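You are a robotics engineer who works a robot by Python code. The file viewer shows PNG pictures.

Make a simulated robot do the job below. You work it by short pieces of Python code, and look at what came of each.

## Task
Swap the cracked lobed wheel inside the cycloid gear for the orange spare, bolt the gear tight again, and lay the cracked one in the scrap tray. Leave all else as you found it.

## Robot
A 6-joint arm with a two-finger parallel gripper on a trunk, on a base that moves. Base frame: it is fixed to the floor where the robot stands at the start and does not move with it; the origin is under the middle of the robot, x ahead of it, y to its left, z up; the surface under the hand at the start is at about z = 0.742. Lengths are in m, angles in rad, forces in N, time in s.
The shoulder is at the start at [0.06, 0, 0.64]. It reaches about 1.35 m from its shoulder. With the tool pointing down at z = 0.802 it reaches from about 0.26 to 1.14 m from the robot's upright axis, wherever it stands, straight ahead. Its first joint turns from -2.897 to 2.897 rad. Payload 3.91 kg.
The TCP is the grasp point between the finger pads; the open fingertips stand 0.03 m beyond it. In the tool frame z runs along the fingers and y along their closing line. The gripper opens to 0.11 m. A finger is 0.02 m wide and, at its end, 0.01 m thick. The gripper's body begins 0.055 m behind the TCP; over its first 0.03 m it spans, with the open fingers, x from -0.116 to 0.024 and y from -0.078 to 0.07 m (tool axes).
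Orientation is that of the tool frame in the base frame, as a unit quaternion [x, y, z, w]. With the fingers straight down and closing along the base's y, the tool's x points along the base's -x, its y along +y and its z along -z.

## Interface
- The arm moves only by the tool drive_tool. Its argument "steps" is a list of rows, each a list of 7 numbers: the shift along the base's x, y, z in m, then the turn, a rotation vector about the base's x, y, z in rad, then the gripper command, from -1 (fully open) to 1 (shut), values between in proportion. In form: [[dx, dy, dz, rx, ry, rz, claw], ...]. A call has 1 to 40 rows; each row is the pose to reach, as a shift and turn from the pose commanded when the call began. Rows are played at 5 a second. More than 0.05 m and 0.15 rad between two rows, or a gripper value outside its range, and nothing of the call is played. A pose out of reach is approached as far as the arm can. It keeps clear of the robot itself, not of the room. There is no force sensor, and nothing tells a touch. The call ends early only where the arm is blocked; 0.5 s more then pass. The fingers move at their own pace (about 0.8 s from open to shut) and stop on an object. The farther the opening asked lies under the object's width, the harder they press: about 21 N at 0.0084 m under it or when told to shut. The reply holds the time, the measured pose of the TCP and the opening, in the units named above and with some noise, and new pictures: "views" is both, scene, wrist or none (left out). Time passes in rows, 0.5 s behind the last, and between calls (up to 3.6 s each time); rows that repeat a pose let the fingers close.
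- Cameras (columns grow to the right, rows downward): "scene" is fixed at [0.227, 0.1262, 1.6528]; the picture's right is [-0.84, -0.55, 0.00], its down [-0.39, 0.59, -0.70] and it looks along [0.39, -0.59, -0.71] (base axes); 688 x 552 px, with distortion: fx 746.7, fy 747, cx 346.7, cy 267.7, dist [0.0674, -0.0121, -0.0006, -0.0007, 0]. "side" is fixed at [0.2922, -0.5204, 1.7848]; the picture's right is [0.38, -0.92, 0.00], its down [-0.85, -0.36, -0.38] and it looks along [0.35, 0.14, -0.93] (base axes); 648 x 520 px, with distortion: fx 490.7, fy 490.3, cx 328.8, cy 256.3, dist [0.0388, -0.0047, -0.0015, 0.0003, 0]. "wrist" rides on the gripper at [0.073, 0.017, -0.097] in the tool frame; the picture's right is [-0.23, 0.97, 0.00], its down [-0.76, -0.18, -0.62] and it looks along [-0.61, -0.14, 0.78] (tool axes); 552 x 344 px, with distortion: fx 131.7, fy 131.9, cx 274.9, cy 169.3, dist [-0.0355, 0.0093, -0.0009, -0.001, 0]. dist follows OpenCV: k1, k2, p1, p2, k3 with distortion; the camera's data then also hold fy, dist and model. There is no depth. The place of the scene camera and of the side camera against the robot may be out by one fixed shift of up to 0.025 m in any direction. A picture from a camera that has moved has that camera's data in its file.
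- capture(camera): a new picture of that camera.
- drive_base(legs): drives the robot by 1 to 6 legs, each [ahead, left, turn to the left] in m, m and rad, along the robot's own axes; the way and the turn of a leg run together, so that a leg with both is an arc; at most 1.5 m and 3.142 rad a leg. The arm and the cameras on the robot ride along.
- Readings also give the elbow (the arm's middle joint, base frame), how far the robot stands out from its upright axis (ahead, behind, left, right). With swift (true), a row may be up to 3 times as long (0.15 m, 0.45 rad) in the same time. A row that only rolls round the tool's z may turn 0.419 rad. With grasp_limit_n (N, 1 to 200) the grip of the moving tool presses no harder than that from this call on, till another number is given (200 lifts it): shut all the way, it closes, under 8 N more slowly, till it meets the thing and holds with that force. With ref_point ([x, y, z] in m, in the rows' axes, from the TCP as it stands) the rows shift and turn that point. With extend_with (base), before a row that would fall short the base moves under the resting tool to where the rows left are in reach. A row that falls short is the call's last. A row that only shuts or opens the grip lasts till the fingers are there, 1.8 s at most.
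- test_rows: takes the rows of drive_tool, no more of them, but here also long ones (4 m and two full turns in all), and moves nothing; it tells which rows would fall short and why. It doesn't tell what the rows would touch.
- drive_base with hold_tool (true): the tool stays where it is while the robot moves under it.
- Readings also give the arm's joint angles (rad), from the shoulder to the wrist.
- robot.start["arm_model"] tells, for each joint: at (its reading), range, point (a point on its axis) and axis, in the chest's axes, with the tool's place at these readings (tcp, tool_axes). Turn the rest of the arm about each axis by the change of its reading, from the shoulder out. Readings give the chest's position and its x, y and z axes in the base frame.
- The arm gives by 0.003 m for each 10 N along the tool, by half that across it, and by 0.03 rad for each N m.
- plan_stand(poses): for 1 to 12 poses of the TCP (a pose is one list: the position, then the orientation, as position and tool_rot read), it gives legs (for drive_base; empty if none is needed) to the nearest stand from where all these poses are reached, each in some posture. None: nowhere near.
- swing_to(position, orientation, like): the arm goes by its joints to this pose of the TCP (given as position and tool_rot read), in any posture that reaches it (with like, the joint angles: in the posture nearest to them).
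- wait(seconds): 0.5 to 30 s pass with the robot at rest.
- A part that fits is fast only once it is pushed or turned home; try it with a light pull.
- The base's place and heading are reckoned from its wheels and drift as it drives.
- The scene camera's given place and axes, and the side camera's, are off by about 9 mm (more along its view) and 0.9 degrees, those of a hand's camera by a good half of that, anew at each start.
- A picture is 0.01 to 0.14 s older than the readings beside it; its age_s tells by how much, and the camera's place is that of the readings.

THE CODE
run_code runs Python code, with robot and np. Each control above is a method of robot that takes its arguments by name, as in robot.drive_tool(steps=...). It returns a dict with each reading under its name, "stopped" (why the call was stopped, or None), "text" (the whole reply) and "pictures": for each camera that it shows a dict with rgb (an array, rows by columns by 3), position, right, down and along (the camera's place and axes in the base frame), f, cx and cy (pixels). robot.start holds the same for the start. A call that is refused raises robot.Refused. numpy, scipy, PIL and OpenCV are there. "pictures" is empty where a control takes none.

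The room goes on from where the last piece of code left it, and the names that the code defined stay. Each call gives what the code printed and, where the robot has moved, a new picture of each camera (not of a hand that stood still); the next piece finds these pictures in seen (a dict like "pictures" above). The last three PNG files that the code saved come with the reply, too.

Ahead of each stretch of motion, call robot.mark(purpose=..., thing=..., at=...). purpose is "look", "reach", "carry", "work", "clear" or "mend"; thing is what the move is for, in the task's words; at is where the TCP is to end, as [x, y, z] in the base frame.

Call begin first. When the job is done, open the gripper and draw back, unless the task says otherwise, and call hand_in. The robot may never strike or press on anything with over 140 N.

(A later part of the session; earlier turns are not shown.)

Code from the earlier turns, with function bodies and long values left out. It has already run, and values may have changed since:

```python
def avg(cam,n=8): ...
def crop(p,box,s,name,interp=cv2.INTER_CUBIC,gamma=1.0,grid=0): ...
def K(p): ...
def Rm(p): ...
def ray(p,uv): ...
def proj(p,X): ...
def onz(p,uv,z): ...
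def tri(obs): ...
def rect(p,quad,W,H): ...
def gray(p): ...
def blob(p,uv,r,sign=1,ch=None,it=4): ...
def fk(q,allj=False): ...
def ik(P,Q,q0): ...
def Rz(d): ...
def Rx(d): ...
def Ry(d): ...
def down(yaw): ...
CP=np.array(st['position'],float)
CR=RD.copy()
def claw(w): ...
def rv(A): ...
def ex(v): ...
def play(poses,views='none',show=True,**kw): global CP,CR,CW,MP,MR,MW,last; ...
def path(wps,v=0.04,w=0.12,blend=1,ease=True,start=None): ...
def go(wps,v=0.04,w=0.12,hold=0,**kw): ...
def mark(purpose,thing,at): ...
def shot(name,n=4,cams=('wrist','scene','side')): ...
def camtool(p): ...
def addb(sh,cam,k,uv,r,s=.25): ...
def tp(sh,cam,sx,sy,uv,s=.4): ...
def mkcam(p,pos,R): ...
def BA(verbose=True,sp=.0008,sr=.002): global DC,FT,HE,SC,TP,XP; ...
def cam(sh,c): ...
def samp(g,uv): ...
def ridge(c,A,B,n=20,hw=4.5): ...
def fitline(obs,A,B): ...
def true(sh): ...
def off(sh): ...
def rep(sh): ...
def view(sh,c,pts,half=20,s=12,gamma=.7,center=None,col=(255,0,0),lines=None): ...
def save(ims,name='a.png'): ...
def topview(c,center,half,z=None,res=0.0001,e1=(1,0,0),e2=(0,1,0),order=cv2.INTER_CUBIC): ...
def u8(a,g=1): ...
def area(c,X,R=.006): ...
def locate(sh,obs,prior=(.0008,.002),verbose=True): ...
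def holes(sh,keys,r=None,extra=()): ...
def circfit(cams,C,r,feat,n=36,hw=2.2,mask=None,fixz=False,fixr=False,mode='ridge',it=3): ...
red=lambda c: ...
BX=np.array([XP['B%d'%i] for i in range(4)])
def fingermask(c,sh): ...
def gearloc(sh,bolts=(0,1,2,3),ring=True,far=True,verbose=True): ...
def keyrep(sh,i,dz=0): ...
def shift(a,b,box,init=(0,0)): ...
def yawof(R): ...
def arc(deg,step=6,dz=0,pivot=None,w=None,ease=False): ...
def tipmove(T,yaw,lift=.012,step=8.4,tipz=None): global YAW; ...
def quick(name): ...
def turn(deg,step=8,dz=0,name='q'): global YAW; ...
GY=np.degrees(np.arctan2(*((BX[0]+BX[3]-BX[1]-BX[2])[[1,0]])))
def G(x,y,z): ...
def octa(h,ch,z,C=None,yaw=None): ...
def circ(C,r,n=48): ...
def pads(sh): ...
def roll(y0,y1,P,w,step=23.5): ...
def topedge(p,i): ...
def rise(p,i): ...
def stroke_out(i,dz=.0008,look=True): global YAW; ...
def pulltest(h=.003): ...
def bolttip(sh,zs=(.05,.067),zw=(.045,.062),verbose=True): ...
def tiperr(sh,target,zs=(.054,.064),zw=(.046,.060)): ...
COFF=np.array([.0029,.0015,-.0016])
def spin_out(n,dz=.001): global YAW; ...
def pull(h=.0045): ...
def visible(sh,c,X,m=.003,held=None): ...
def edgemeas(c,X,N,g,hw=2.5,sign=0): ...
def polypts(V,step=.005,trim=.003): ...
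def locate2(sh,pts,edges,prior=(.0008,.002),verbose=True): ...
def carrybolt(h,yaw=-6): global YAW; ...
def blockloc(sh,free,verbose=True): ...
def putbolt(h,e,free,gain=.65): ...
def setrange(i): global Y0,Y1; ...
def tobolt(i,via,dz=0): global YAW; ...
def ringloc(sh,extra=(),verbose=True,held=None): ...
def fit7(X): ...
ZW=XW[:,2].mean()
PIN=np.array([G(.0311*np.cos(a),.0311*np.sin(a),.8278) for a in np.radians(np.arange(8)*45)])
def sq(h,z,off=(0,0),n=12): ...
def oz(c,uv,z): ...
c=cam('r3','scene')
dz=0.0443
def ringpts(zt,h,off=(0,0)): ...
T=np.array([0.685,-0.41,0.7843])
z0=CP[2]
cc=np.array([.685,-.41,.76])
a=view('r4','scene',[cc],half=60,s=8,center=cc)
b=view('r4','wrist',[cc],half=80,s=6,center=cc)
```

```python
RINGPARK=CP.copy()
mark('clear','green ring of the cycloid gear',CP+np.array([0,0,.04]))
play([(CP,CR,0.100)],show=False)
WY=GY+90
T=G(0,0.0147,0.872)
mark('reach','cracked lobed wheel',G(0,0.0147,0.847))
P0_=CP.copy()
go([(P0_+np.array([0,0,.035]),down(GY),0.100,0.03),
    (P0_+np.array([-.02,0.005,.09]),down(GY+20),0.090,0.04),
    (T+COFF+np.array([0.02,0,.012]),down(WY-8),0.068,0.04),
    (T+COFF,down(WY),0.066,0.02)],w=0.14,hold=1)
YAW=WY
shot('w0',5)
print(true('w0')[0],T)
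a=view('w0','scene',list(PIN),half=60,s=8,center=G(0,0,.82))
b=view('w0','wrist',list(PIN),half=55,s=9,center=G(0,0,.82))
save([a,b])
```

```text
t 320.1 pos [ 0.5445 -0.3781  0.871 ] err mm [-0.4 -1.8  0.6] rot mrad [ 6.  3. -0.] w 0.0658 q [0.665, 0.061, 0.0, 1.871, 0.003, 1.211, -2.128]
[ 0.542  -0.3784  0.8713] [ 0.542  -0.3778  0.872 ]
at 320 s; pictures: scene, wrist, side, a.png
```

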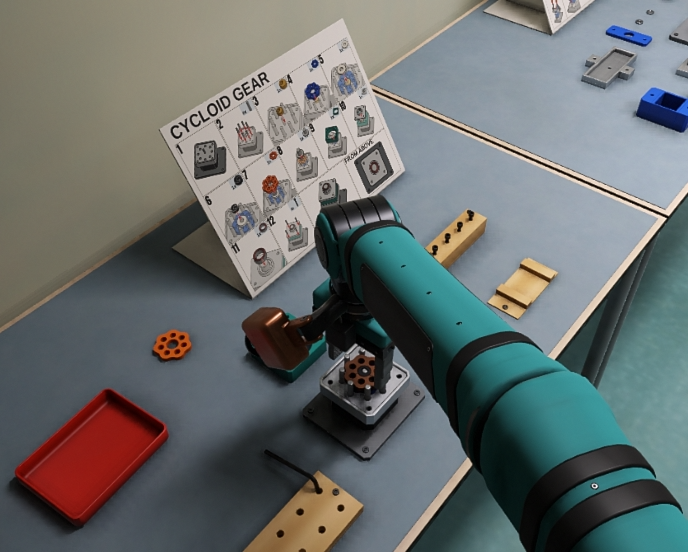

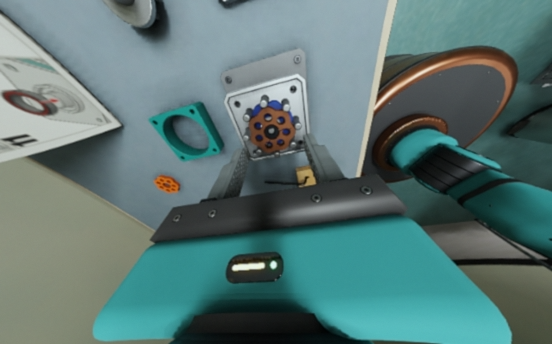

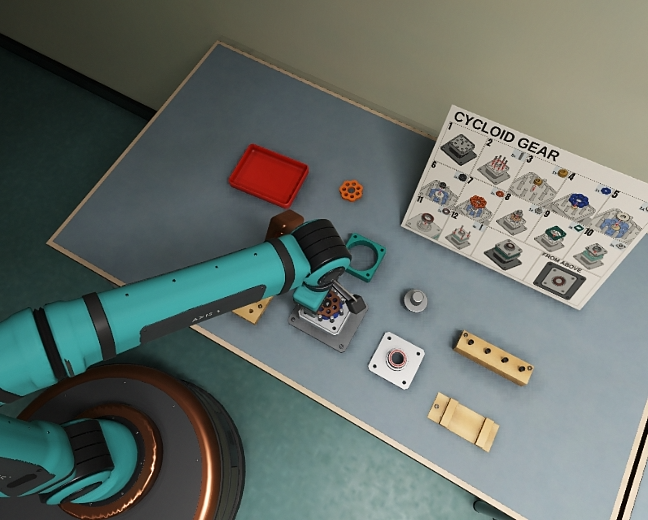

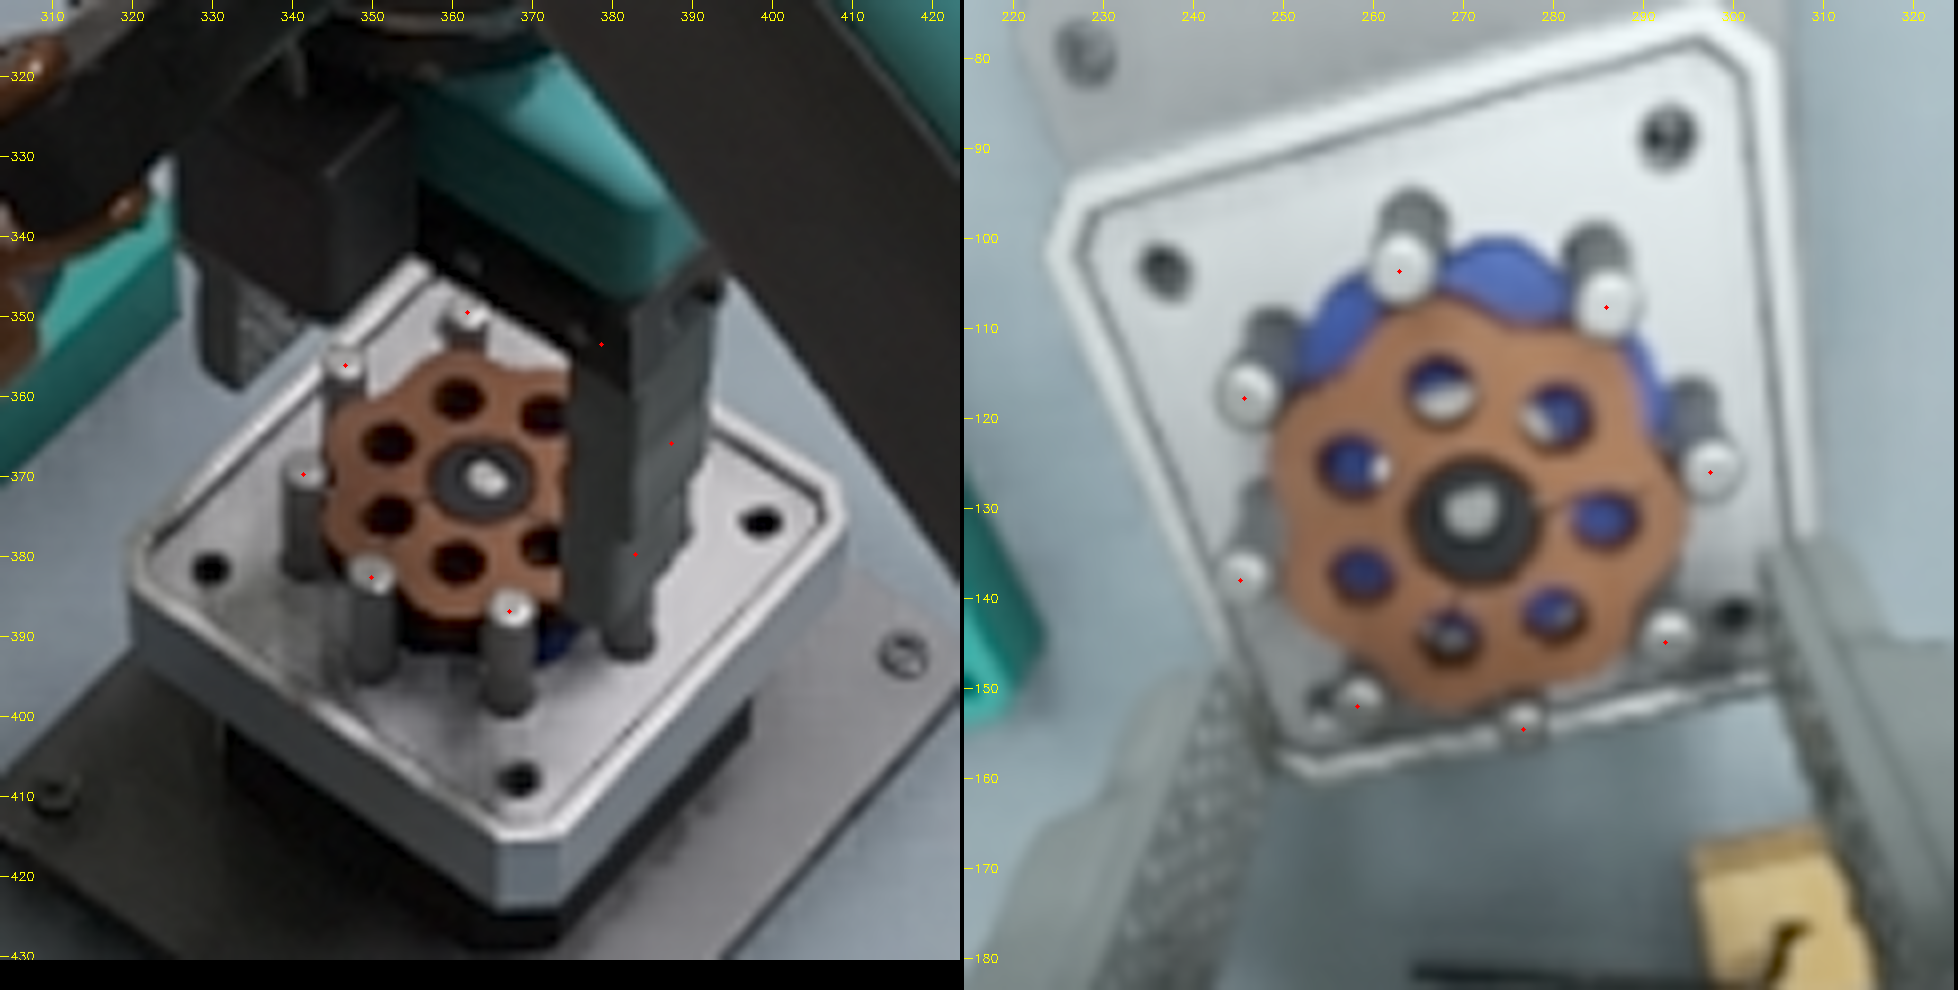

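```python
import cv2
BH=np.array([[b[0],b[1],0.8035] for b in BX])
def baseobs(sh,pins=range(8),bh=range(4),ph=()):
    c=cam(sh,'wrist'); obs=[]
    for i in pins:
        uv=np.ravel(proj(c,PIN[i])); d=np.linalg.norm(PIN[i]-c['position'])
        b=np.ravel(blob(c,uv,0.0036*c['f']/d,1))[:2]; obs.append((PIN[i],b)); print('pin',i,np.round(b-uv,2))
    for i in bh:
        uv=np.ravel(proj(c,BH[i])); d=np.linalg.norm(BH[i]-c['position'])
        b=np.ravel(blob(c,uv,0.003*c['f']/d,-1))[:2]; obs.append((BH[i],b)); print('bh',i,np.round(b-uv,2))
    return obs
obs=baseobs('w0')
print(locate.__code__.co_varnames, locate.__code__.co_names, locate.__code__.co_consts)
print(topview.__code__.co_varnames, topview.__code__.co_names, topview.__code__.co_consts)
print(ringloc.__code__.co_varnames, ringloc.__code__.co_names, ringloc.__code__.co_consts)
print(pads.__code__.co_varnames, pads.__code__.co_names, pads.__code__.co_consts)
```

```text
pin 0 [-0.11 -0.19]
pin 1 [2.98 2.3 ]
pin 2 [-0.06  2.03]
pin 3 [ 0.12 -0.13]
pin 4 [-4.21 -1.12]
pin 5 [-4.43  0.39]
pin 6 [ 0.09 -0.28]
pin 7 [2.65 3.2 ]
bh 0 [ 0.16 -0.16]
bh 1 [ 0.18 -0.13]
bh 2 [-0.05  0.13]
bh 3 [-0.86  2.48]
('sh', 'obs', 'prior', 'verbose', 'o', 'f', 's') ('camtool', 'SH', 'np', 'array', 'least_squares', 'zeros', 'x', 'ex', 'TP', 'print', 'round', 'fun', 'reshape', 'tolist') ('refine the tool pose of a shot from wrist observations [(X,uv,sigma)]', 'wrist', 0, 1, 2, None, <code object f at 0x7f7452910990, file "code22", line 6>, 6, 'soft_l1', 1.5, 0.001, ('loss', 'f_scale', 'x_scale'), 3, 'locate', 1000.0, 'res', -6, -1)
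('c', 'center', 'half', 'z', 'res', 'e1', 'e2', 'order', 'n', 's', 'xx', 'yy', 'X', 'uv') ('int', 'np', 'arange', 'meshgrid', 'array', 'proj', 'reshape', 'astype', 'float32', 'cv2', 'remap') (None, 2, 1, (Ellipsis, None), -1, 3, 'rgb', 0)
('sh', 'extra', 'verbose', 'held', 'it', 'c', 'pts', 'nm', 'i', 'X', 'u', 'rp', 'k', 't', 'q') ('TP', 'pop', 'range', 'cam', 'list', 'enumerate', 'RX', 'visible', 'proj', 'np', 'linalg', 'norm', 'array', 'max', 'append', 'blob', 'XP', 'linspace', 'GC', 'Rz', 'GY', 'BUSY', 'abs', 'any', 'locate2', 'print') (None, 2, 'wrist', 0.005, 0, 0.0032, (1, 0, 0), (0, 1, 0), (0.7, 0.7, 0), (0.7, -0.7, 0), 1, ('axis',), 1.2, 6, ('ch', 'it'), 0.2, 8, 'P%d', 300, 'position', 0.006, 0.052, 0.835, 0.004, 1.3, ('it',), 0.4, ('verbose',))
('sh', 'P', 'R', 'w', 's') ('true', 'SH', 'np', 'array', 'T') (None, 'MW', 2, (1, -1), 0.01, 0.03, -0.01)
at 320 s; pictures: none, as the robot has not moved
```

```python
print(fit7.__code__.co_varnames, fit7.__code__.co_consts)
good=[(X,uv,0.3) for k,(X,uv) in enumerate(obs) if k in (0,3,6,8,9,10)]
locate('w0',good)
print(true('w0')[0])
gx=np.array([np.cos(np.radians(GY)),np.sin(np.radians(GY)),0]); gy=np.array([-gx[1],gx[0],0])
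def gtop(sh,cn,z,half=0.045,res=0.0001,ctr=(0,0)):
    c=cam(sh,cn)
    im=topview(c,G(ctr[0],ctr[1],z),half,z=z,res=res,e1=gx,e2=gy)
    return im
im=gtop('w0','wrist',ZW); print(im.shape,im.dtype)
def g2p(x,y,half=0.045,res=0.0001): return (int(round((x+half)/res)),int(round((half-y)/res)))
def ann(im,v0=0.0047,u=0.0282):
    im=np.ascontiguousarray(u8(im))
    for k in range(8):
        a=np.radians(45*k); cv2.circle(im,g2p(.0311*np.cos(a),.0311*np.sin(a)),36,(255,0,0),1)
    for s in (1,-1):
        cv2.rectangle(im,g2p(s*u,v0),g2p(s*(u+.01),v0+.02),(0,255,0),1)
    cv2.drawMarker(im,g2p(0,0),(255,255,0))
    return im
save([ann(im),ann(gtop('w0','scene',ZW))])
```

```text
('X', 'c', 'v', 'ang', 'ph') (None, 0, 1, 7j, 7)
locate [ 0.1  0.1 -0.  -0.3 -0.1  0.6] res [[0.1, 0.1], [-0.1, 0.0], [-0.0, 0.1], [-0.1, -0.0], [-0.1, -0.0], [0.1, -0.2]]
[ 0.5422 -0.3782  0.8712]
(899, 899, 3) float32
at 320 s; pictures: a.png
```

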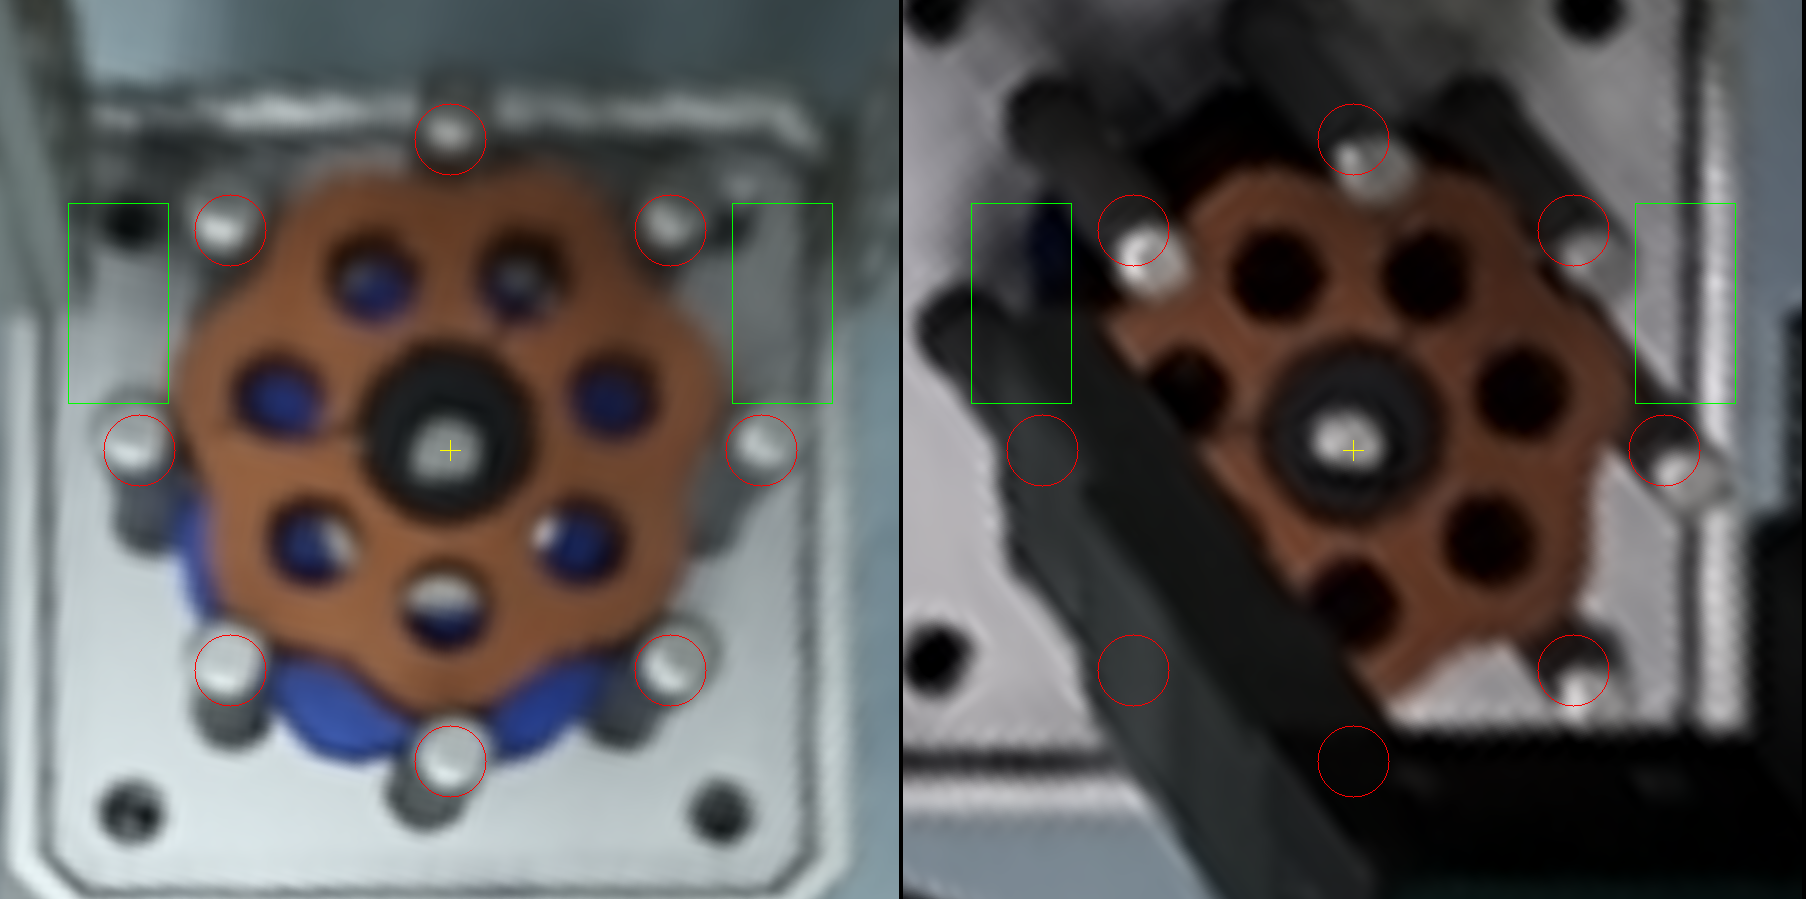

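```python
def ing(P):
    d=np.array(P)-G(0,0,0); return np.array([d@gx,d@gy,P[2]])
print(ing(true('w0')[0]))
T=G(-0.0002,0.0149,0.8468)
d=T-true('w0')[0]; print(d)
d[:2]*=0.8
P1=CP+d
go([(np.array([P1[0],P1[1],CP[2]-.008]),CR,0.074,0.01),(P1,CR,0.074,0.012)],hold=0)
shot('w1',5)
c=cam('w1','wrist')
obs=baseobs('w1')
print(ing(true('w1')[0]))
a=view('w1','scene',list(PIN),half=50,s=10,center=G(0,0,.82))
b=view('w1','wrist',list(PIN)+list(BH)+list(np.reshape(pads('w1'),(-1,3))),half=60,s=8,center=G(0,0,.82))
save([a,b])
```

```text
[0.0002 0.0143 0.8712]
[-0.0003  0.0006 -0.0244]
t 321.3 pos [ 0.5428 -0.3769  0.8474] err mm [-1.9 -1.1  1.4] rot mrad [ 1. -1. -0.] w 0.0737 q [0.663, 0.07, 0.0, 1.904, 0.002, 1.164, -2.126]
pin 0 [1.7  4.43]
pin 1 [-0.3   0.04]
pin 2 [-0.48  1.36]
pin 3 [-2.06  2.78]
pin 4 [ 0.09 -0.3 ]
pin 5 [ 0.01 -0.13]
pin 6 [-0.07 -0.11]
pin 7 [ 5.89 -0.88]
bh 0 [-0.01 -0.19]
bh 1 [-0.09 -0.2 ]
bh 2 [ 0.08 -0.35]
bh 3 [3.42 0.97]
[-0.0001  0.0146  0.848 ]
at 321 s; pictures: scene, wrist, side, a.png
```

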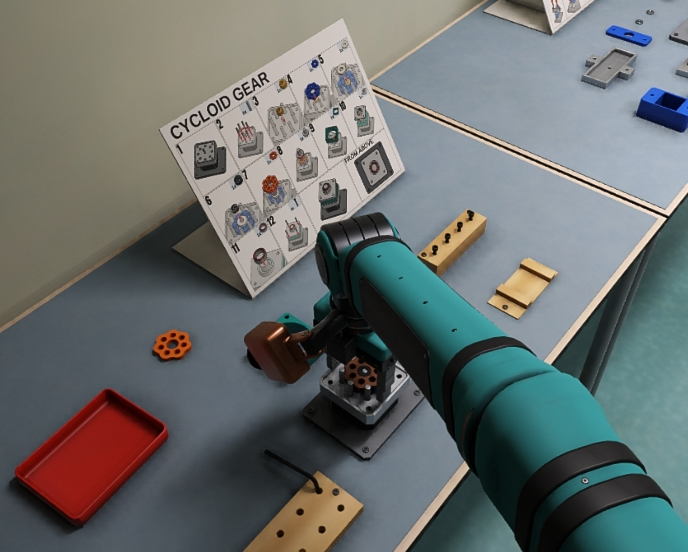

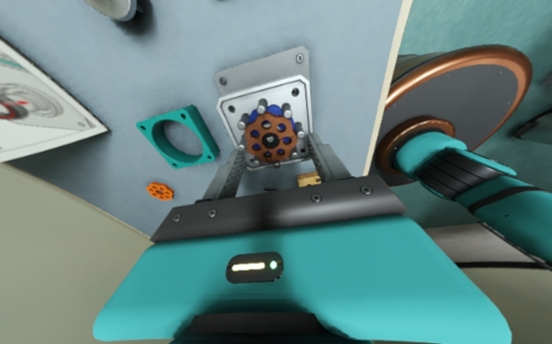

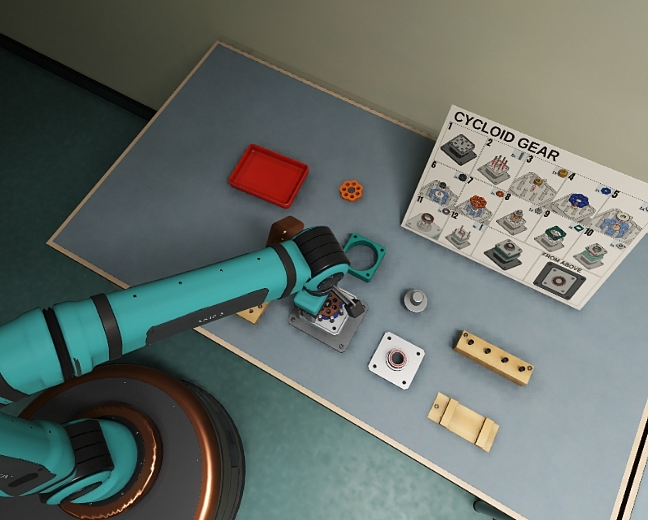

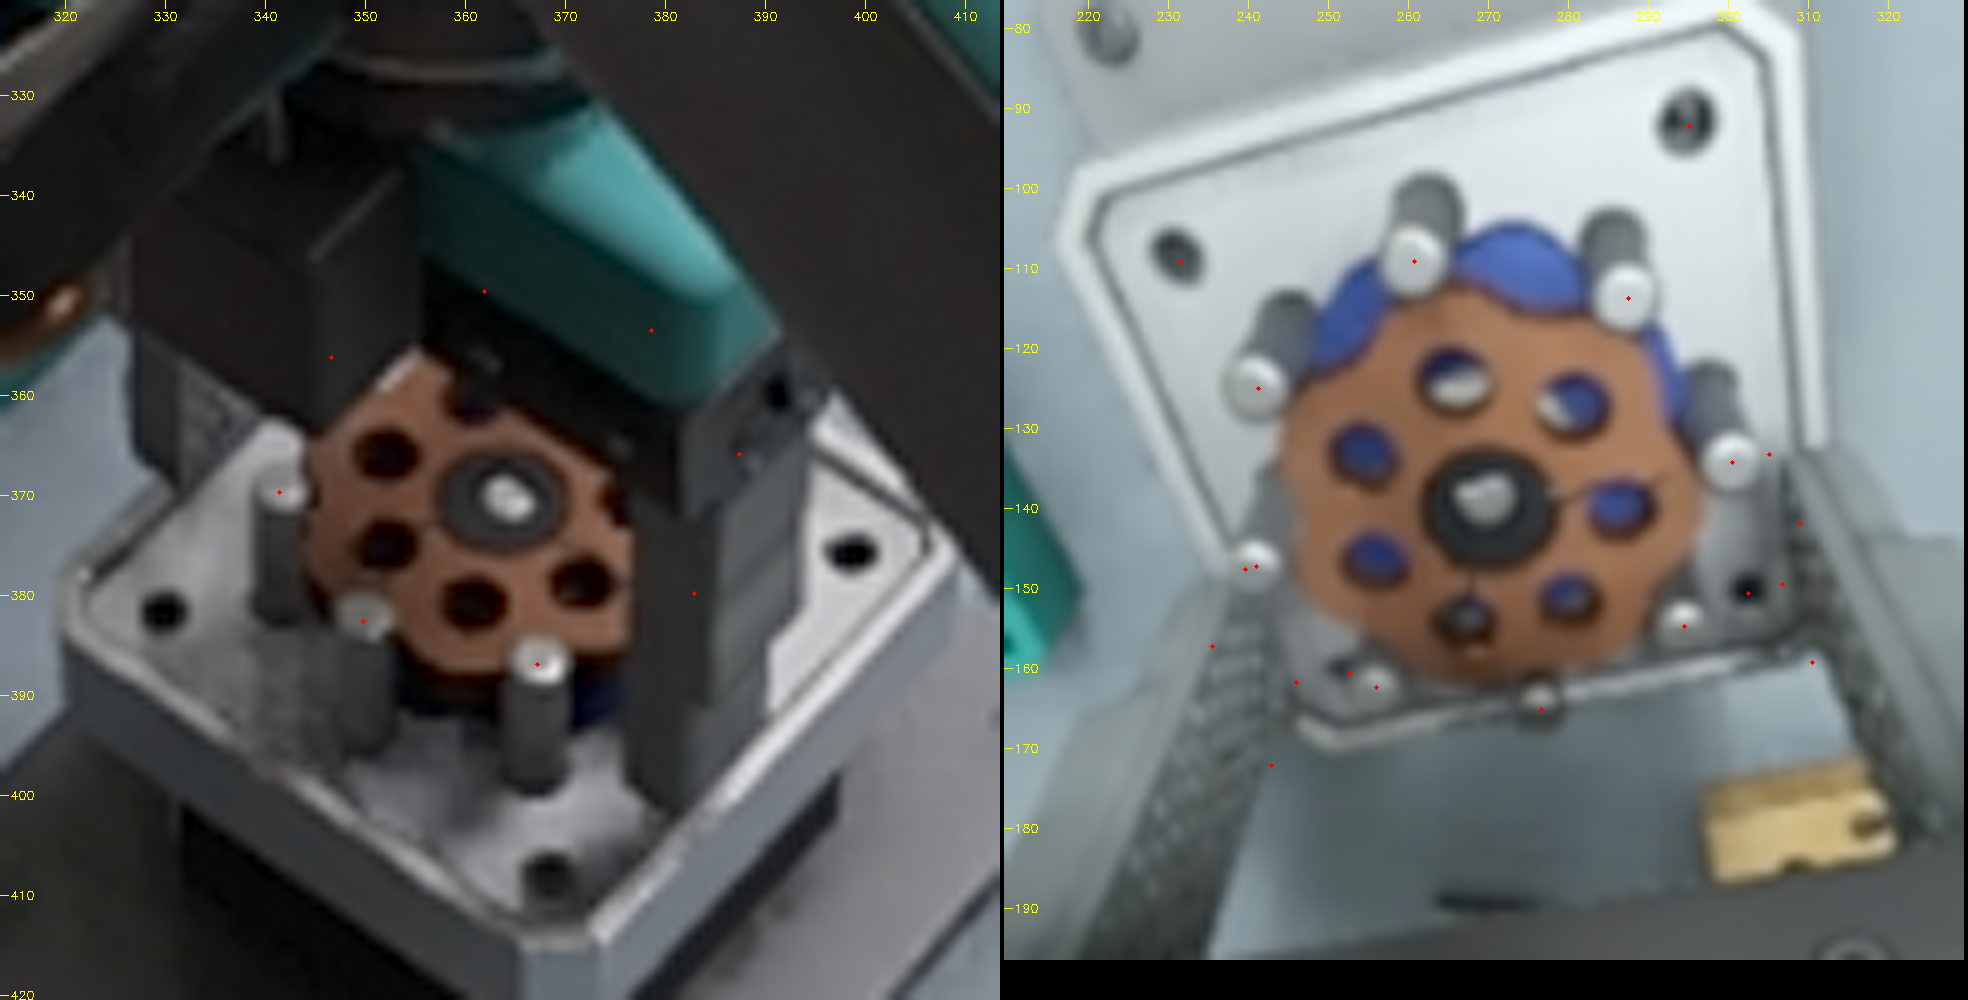

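```python
good=[(X,uv,0.3) for k,(X,uv) in enumerate(obs) if k in (4,5,6,8,9,10)]
locate('w1',good)
g=ing(true('w1')[0]); print(g)
T=G(-0.0002,0.0149,0.8470)
d=(T-true('w1')[0])*0.8; print(d)
P1=CP+d
play([(P1,CR,0.074),(P1,CR,0.045),(P1,CR,0.045)])
shot('w2',5)
obs=baseobs('w2')
print(ing(true('w2')[0]),MW)
a=view('w2','scene',list(PIN),half=50,s=10,center=G(0,0,.82))
b=view('w2','wrist',list(PIN)+list(BH)+list(np.reshape(pads('w2'),(-1,3))),half=60,s=8,center=G(0,0,.82))
save([a,b])
```

```text
locate [ 0.1  0.1  0.2  0.3  0.1 -0.5] res [[-0.1, 0.1], [-0.0, -0.1], [0.1, -0.1], [0.0, 0.0], [0.1, -0.0], [-0.1, 0.2]]
[-0.      0.0147  0.8481]
[-0.0001  0.0002 -0.0009]
t 322.2 pos [ 0.5425 -0.3761  0.846 ] err mm [-2.1 -0.5  0.9] rot mrad [ 1. -1. -0.] w 0.0543 q [0.663, 0.072, 0.0, 1.906, 0.002, 1.162, -2.126]
pin 0 [ 2.84 -3.35]
pin 1 [-0.96 -3.52]
pin 2 [-3.73 -2.42]
pin 3 [-1.   -2.79]
pin 4 [-4.87 -1.51]
pin 5 [-4.89 -1.68]
pin 6 [ 2.22 -4.65]
pin 7 [ 4.51 -3.77]
bh 0 [0.09 0.25]
bh 1 [-4.27 -1.51]
bh 2 [ 1.42 -0.4 ]
bh 3 [2.82 1.99]
[-0.0003  0.0168  0.8476] 0.0543
at 322 s; pictures: scene, wrist, side, a.png
```

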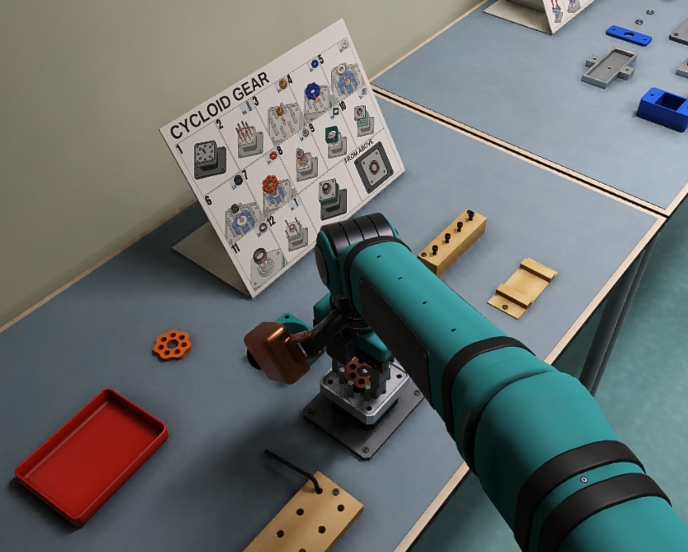

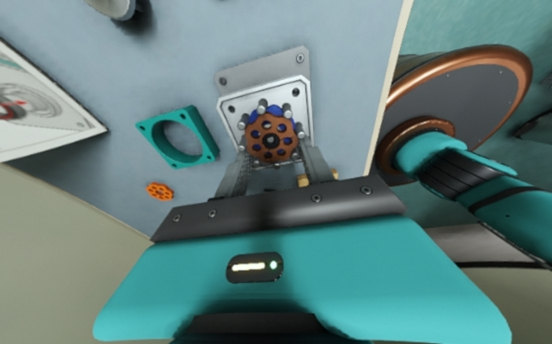

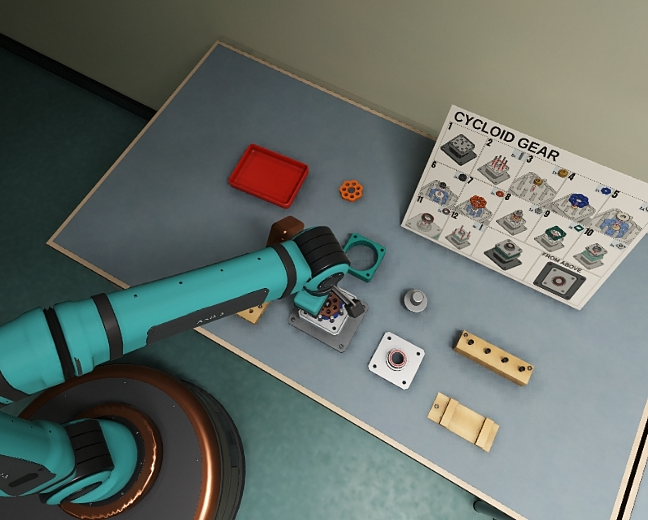

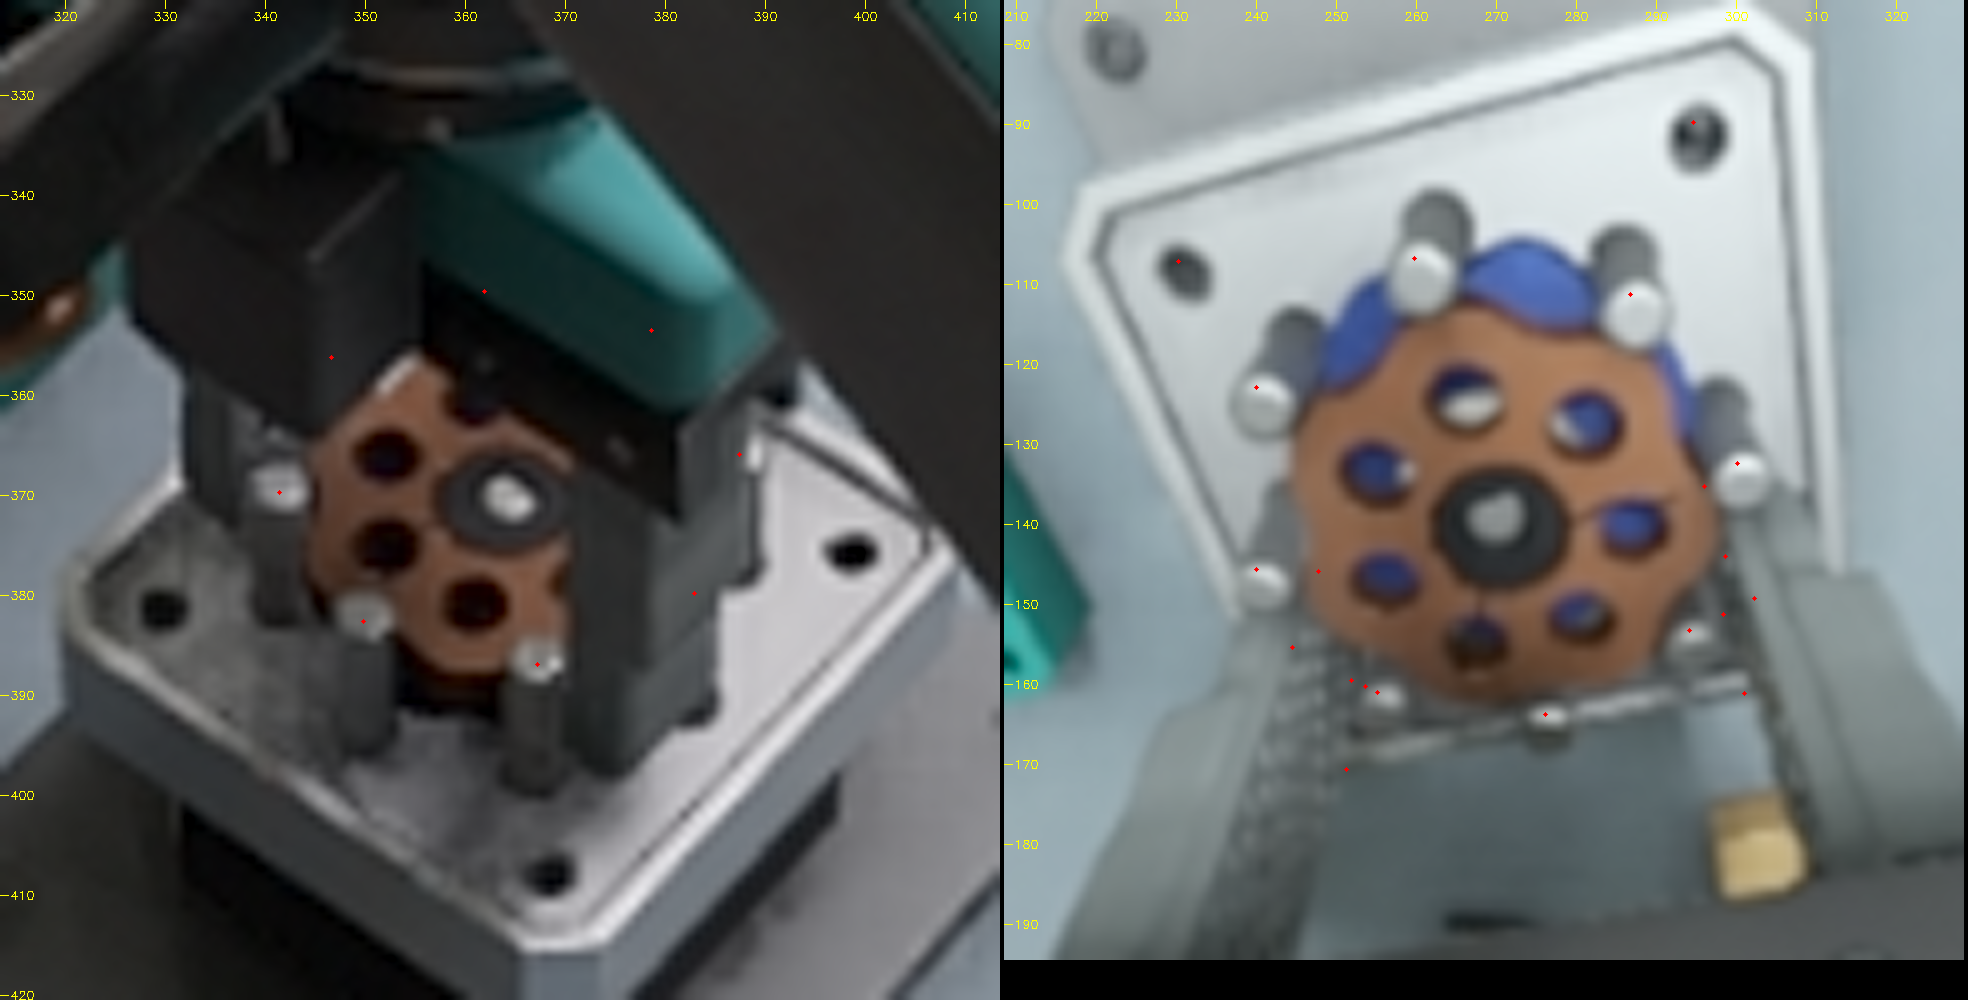

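```python
WPICK=CP.copy(); WR=CR.copy()
mark('carry','cracked lobed wheel',CP+np.array([0,0,.025]))
go([(CP+np.array([0,0,.012]),CR,0.045,0.004),(CP+np.array([0,0,.025]),CR,0.045,0.008)],hold=0)
shot('w3',5)
print(ing(true('w3')[0]),MW)
a=view('w3','scene',list(PIN),half=50,s=10,center=G(0,0,.83))
b=view('w3','wrist',list(PIN)+list(BH),half=60,s=8,center=G(0,0,.84))
save([a,b])
```

```text
t 323.9 pos [ 0.5427 -0.3769  0.87  ] err mm [-1.9 -1.3 -0.1] rot mrad [ 1. -1. -0.] w 0.0543 q [0.663, 0.059, 0.0, 1.873, 0.002, 1.208, -2.126]
[-0.0004  0.0158  0.8718] 0.0543
at 324 s; pictures: scene, wrist, side, a.png
```

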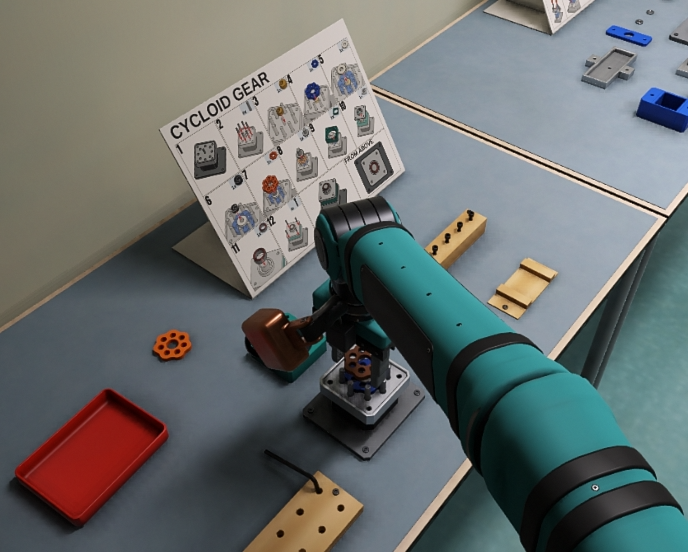

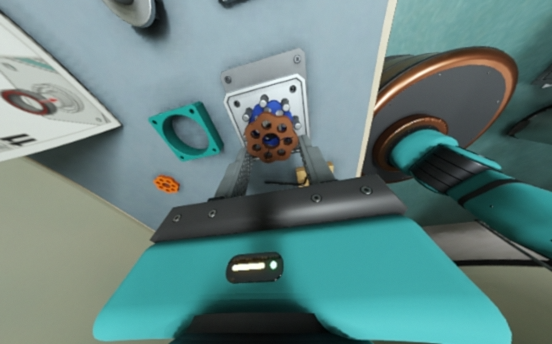

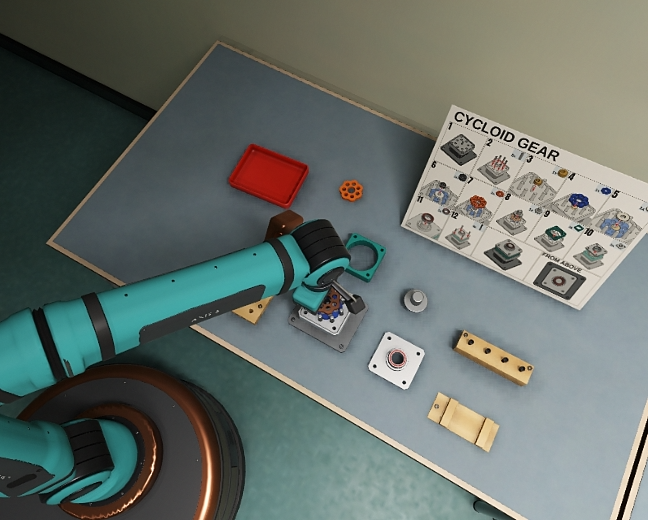

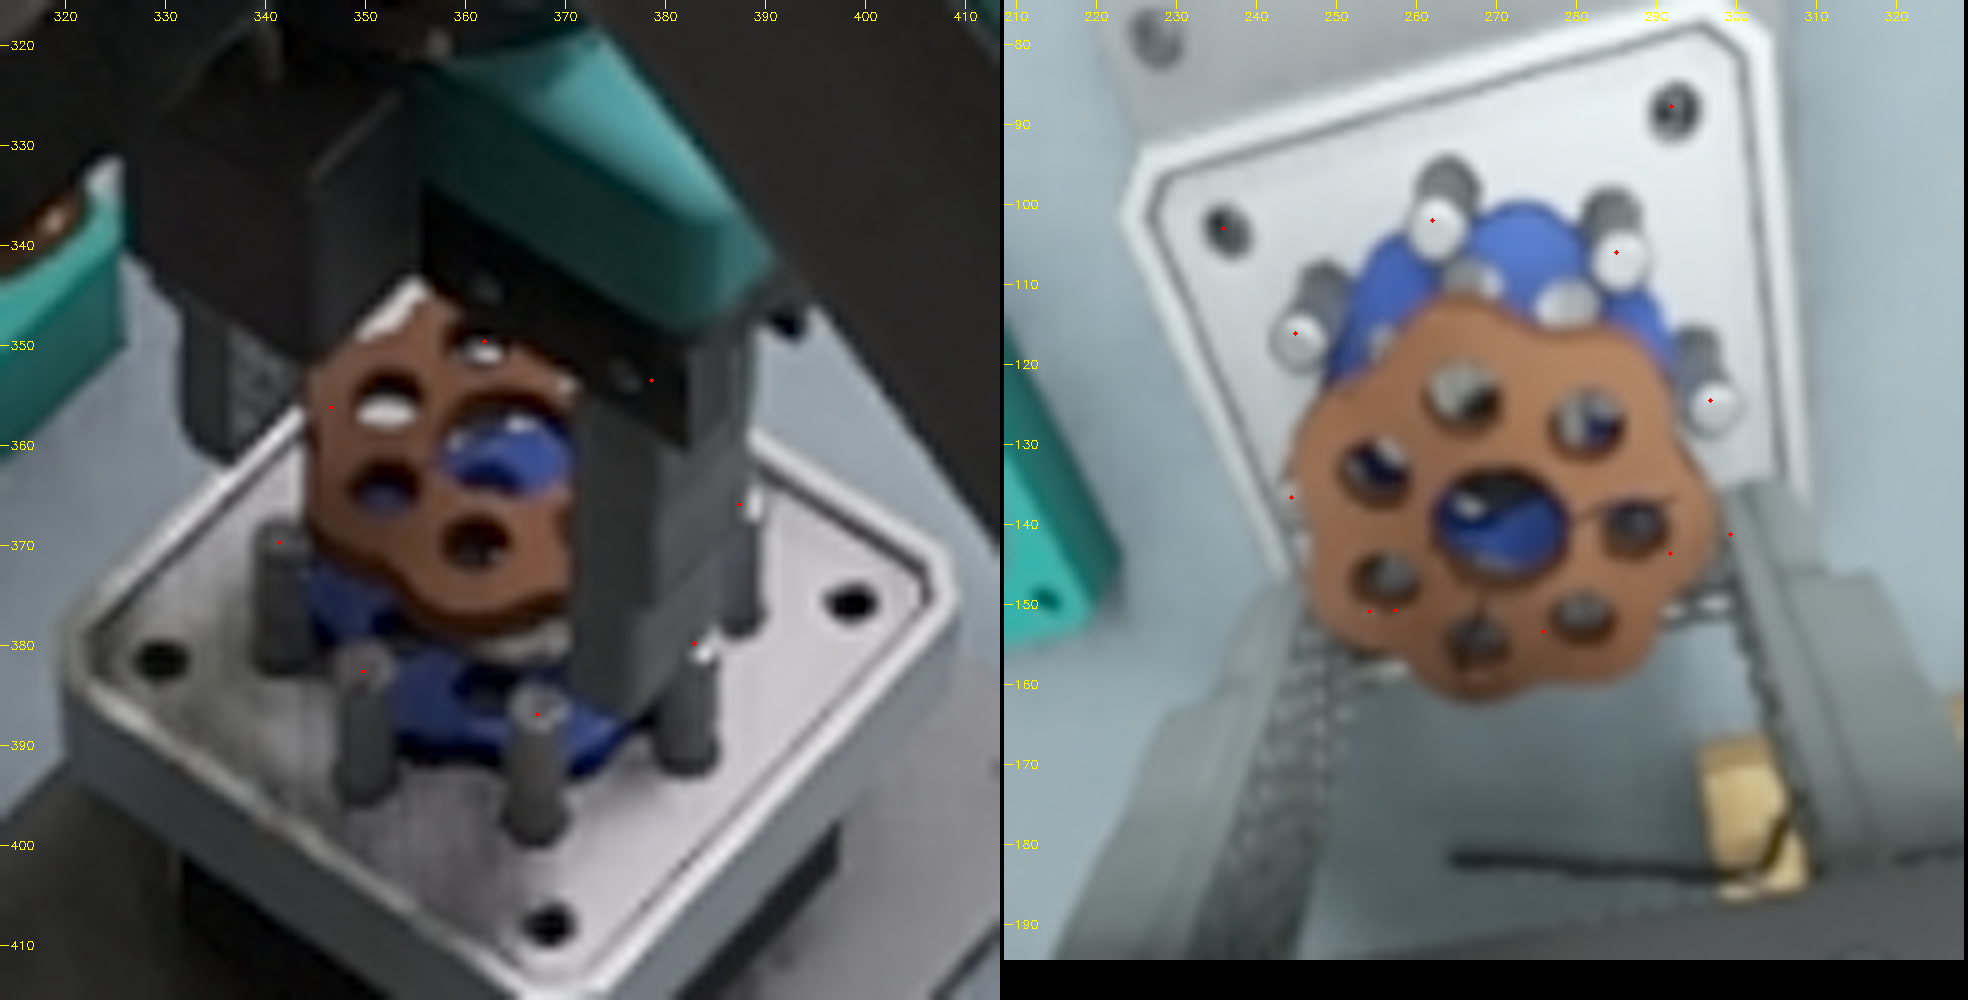

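```python
cc=np.array([.80,-.13,.755])
a=view('w3','scene',[cc],half=90,s=5,center=cc)
b=view('w3','side',[cc],half=50,s=9,center=cc)
save([a,b])
```

```text
at 324 s; pictures: a.png
```

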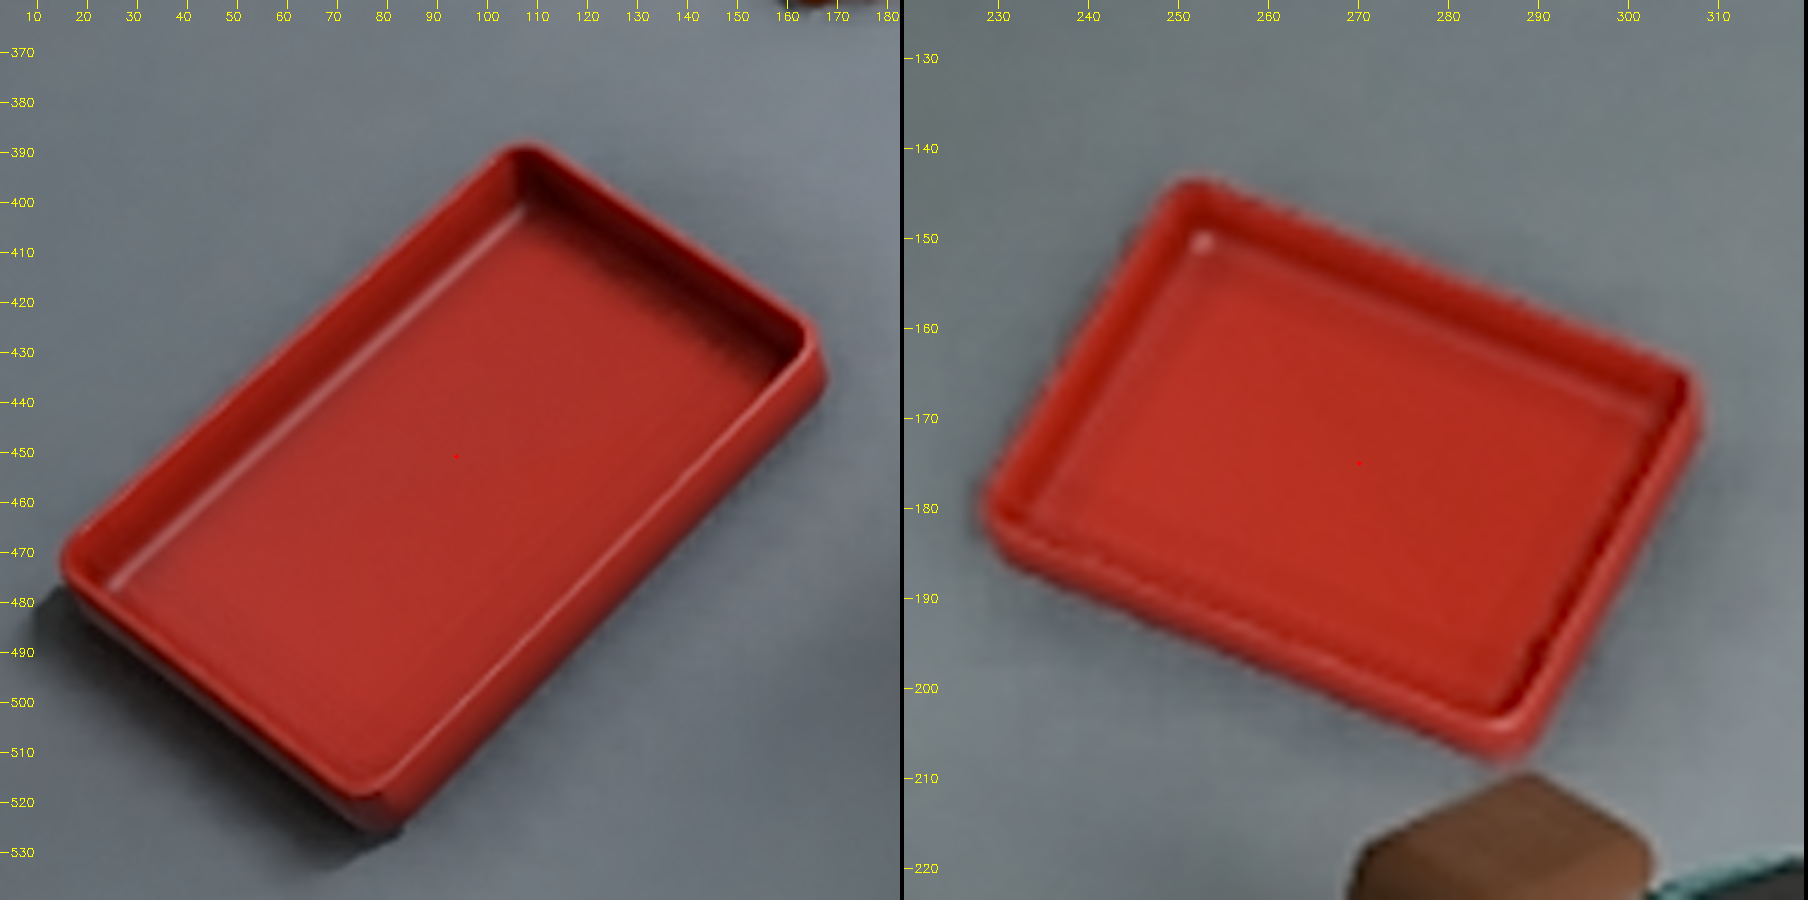

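```python
cs,cd=cam('w3','scene'),cam('w3','side')
TR=[]
for a_,b_ in [((107.5,389),(306.5,166)),((165,427),(287.5,204)),((75,519),(229.5,180.5)),((15.5,471.5),(251,143.8))]:
    r=tri([(cs,a_),(cd,b_)]); print(r); TR.append(np.array(r[0]) if isinstance(r,tuple) else np.array(r))
print(np.mean(TR,0))
print(oz(cs,(168,436),.7425),oz(cs,(77,526),.7425))
```

```text
(array([ 0.8485, -0.205 ,  0.769 ]), [0.0004, 0.0004])
(array([ 0.741 , -0.2043,  0.7633]), [0.0001, 0.0001])
(array([ 0.7452, -0.0498,  0.7611]), [0.0005, 0.0005])
(array([ 0.8552, -0.0531,  0.7659]), [0.0005, 0.0005])
[ 0.7975 -0.128   0.7648]
[ 0.7398 -0.2037  0.7425] [ 0.7466 -0.0485  0.7425]
at 324 s; pictures: none, as the robot has not moved
```

```python
print(oz(cs,(1,330),.7425),oz(cs,(195,202),.7425))
SY=27.5
T=np.array([0.7975,-0.125,0.7775])
mark('carry','cracked lobed wheel',T)
go([(np.array([0.58,-0.345,0.884]),down(WY-4),0.045,0.03),
    (np.array([0.77,-0.155,0.86]),down(SY+5),0.045,0.045),
    (T+COFF+np.array([0,0,.03]),down(SY),0.045,0.03),
    (T+COFF+np.array([0,0,.006]),down(SY),0.045,0.015),
    (T+COFF,down(SY),0.045,0.005)],w=0.14,hold=0)
YAW=SY
shot('w4',5)
print(true('w4')[0],MW)
a=view('w4','scene',[T-np.array([0,0,.03])],half=60,s=8,center=T-np.array([0,0,.02]))
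b=view('w4','wrist',[T-np.array([0,0,.03])],half=80,s=6,center=T-np.array([0,0,.02]))
save([a,b])
```

```text
[ 1.0855 -0.2068  0.7425] [ 1.0375 -0.5985  0.7425]
t 327.0 pos [ 0.8002 -0.1241  0.7772] err mm [-0.2 -0.6  1.3] rot mrad [-4.  1. -1.] w 0.0543 q [0.164, 0.326, 0.0, 1.702, -0.005, 1.108, -0.642]
[ 0.7992 -0.1242  0.7766] 0.0543
at 327 s; pictures: scene, wrist, side, a.png
```

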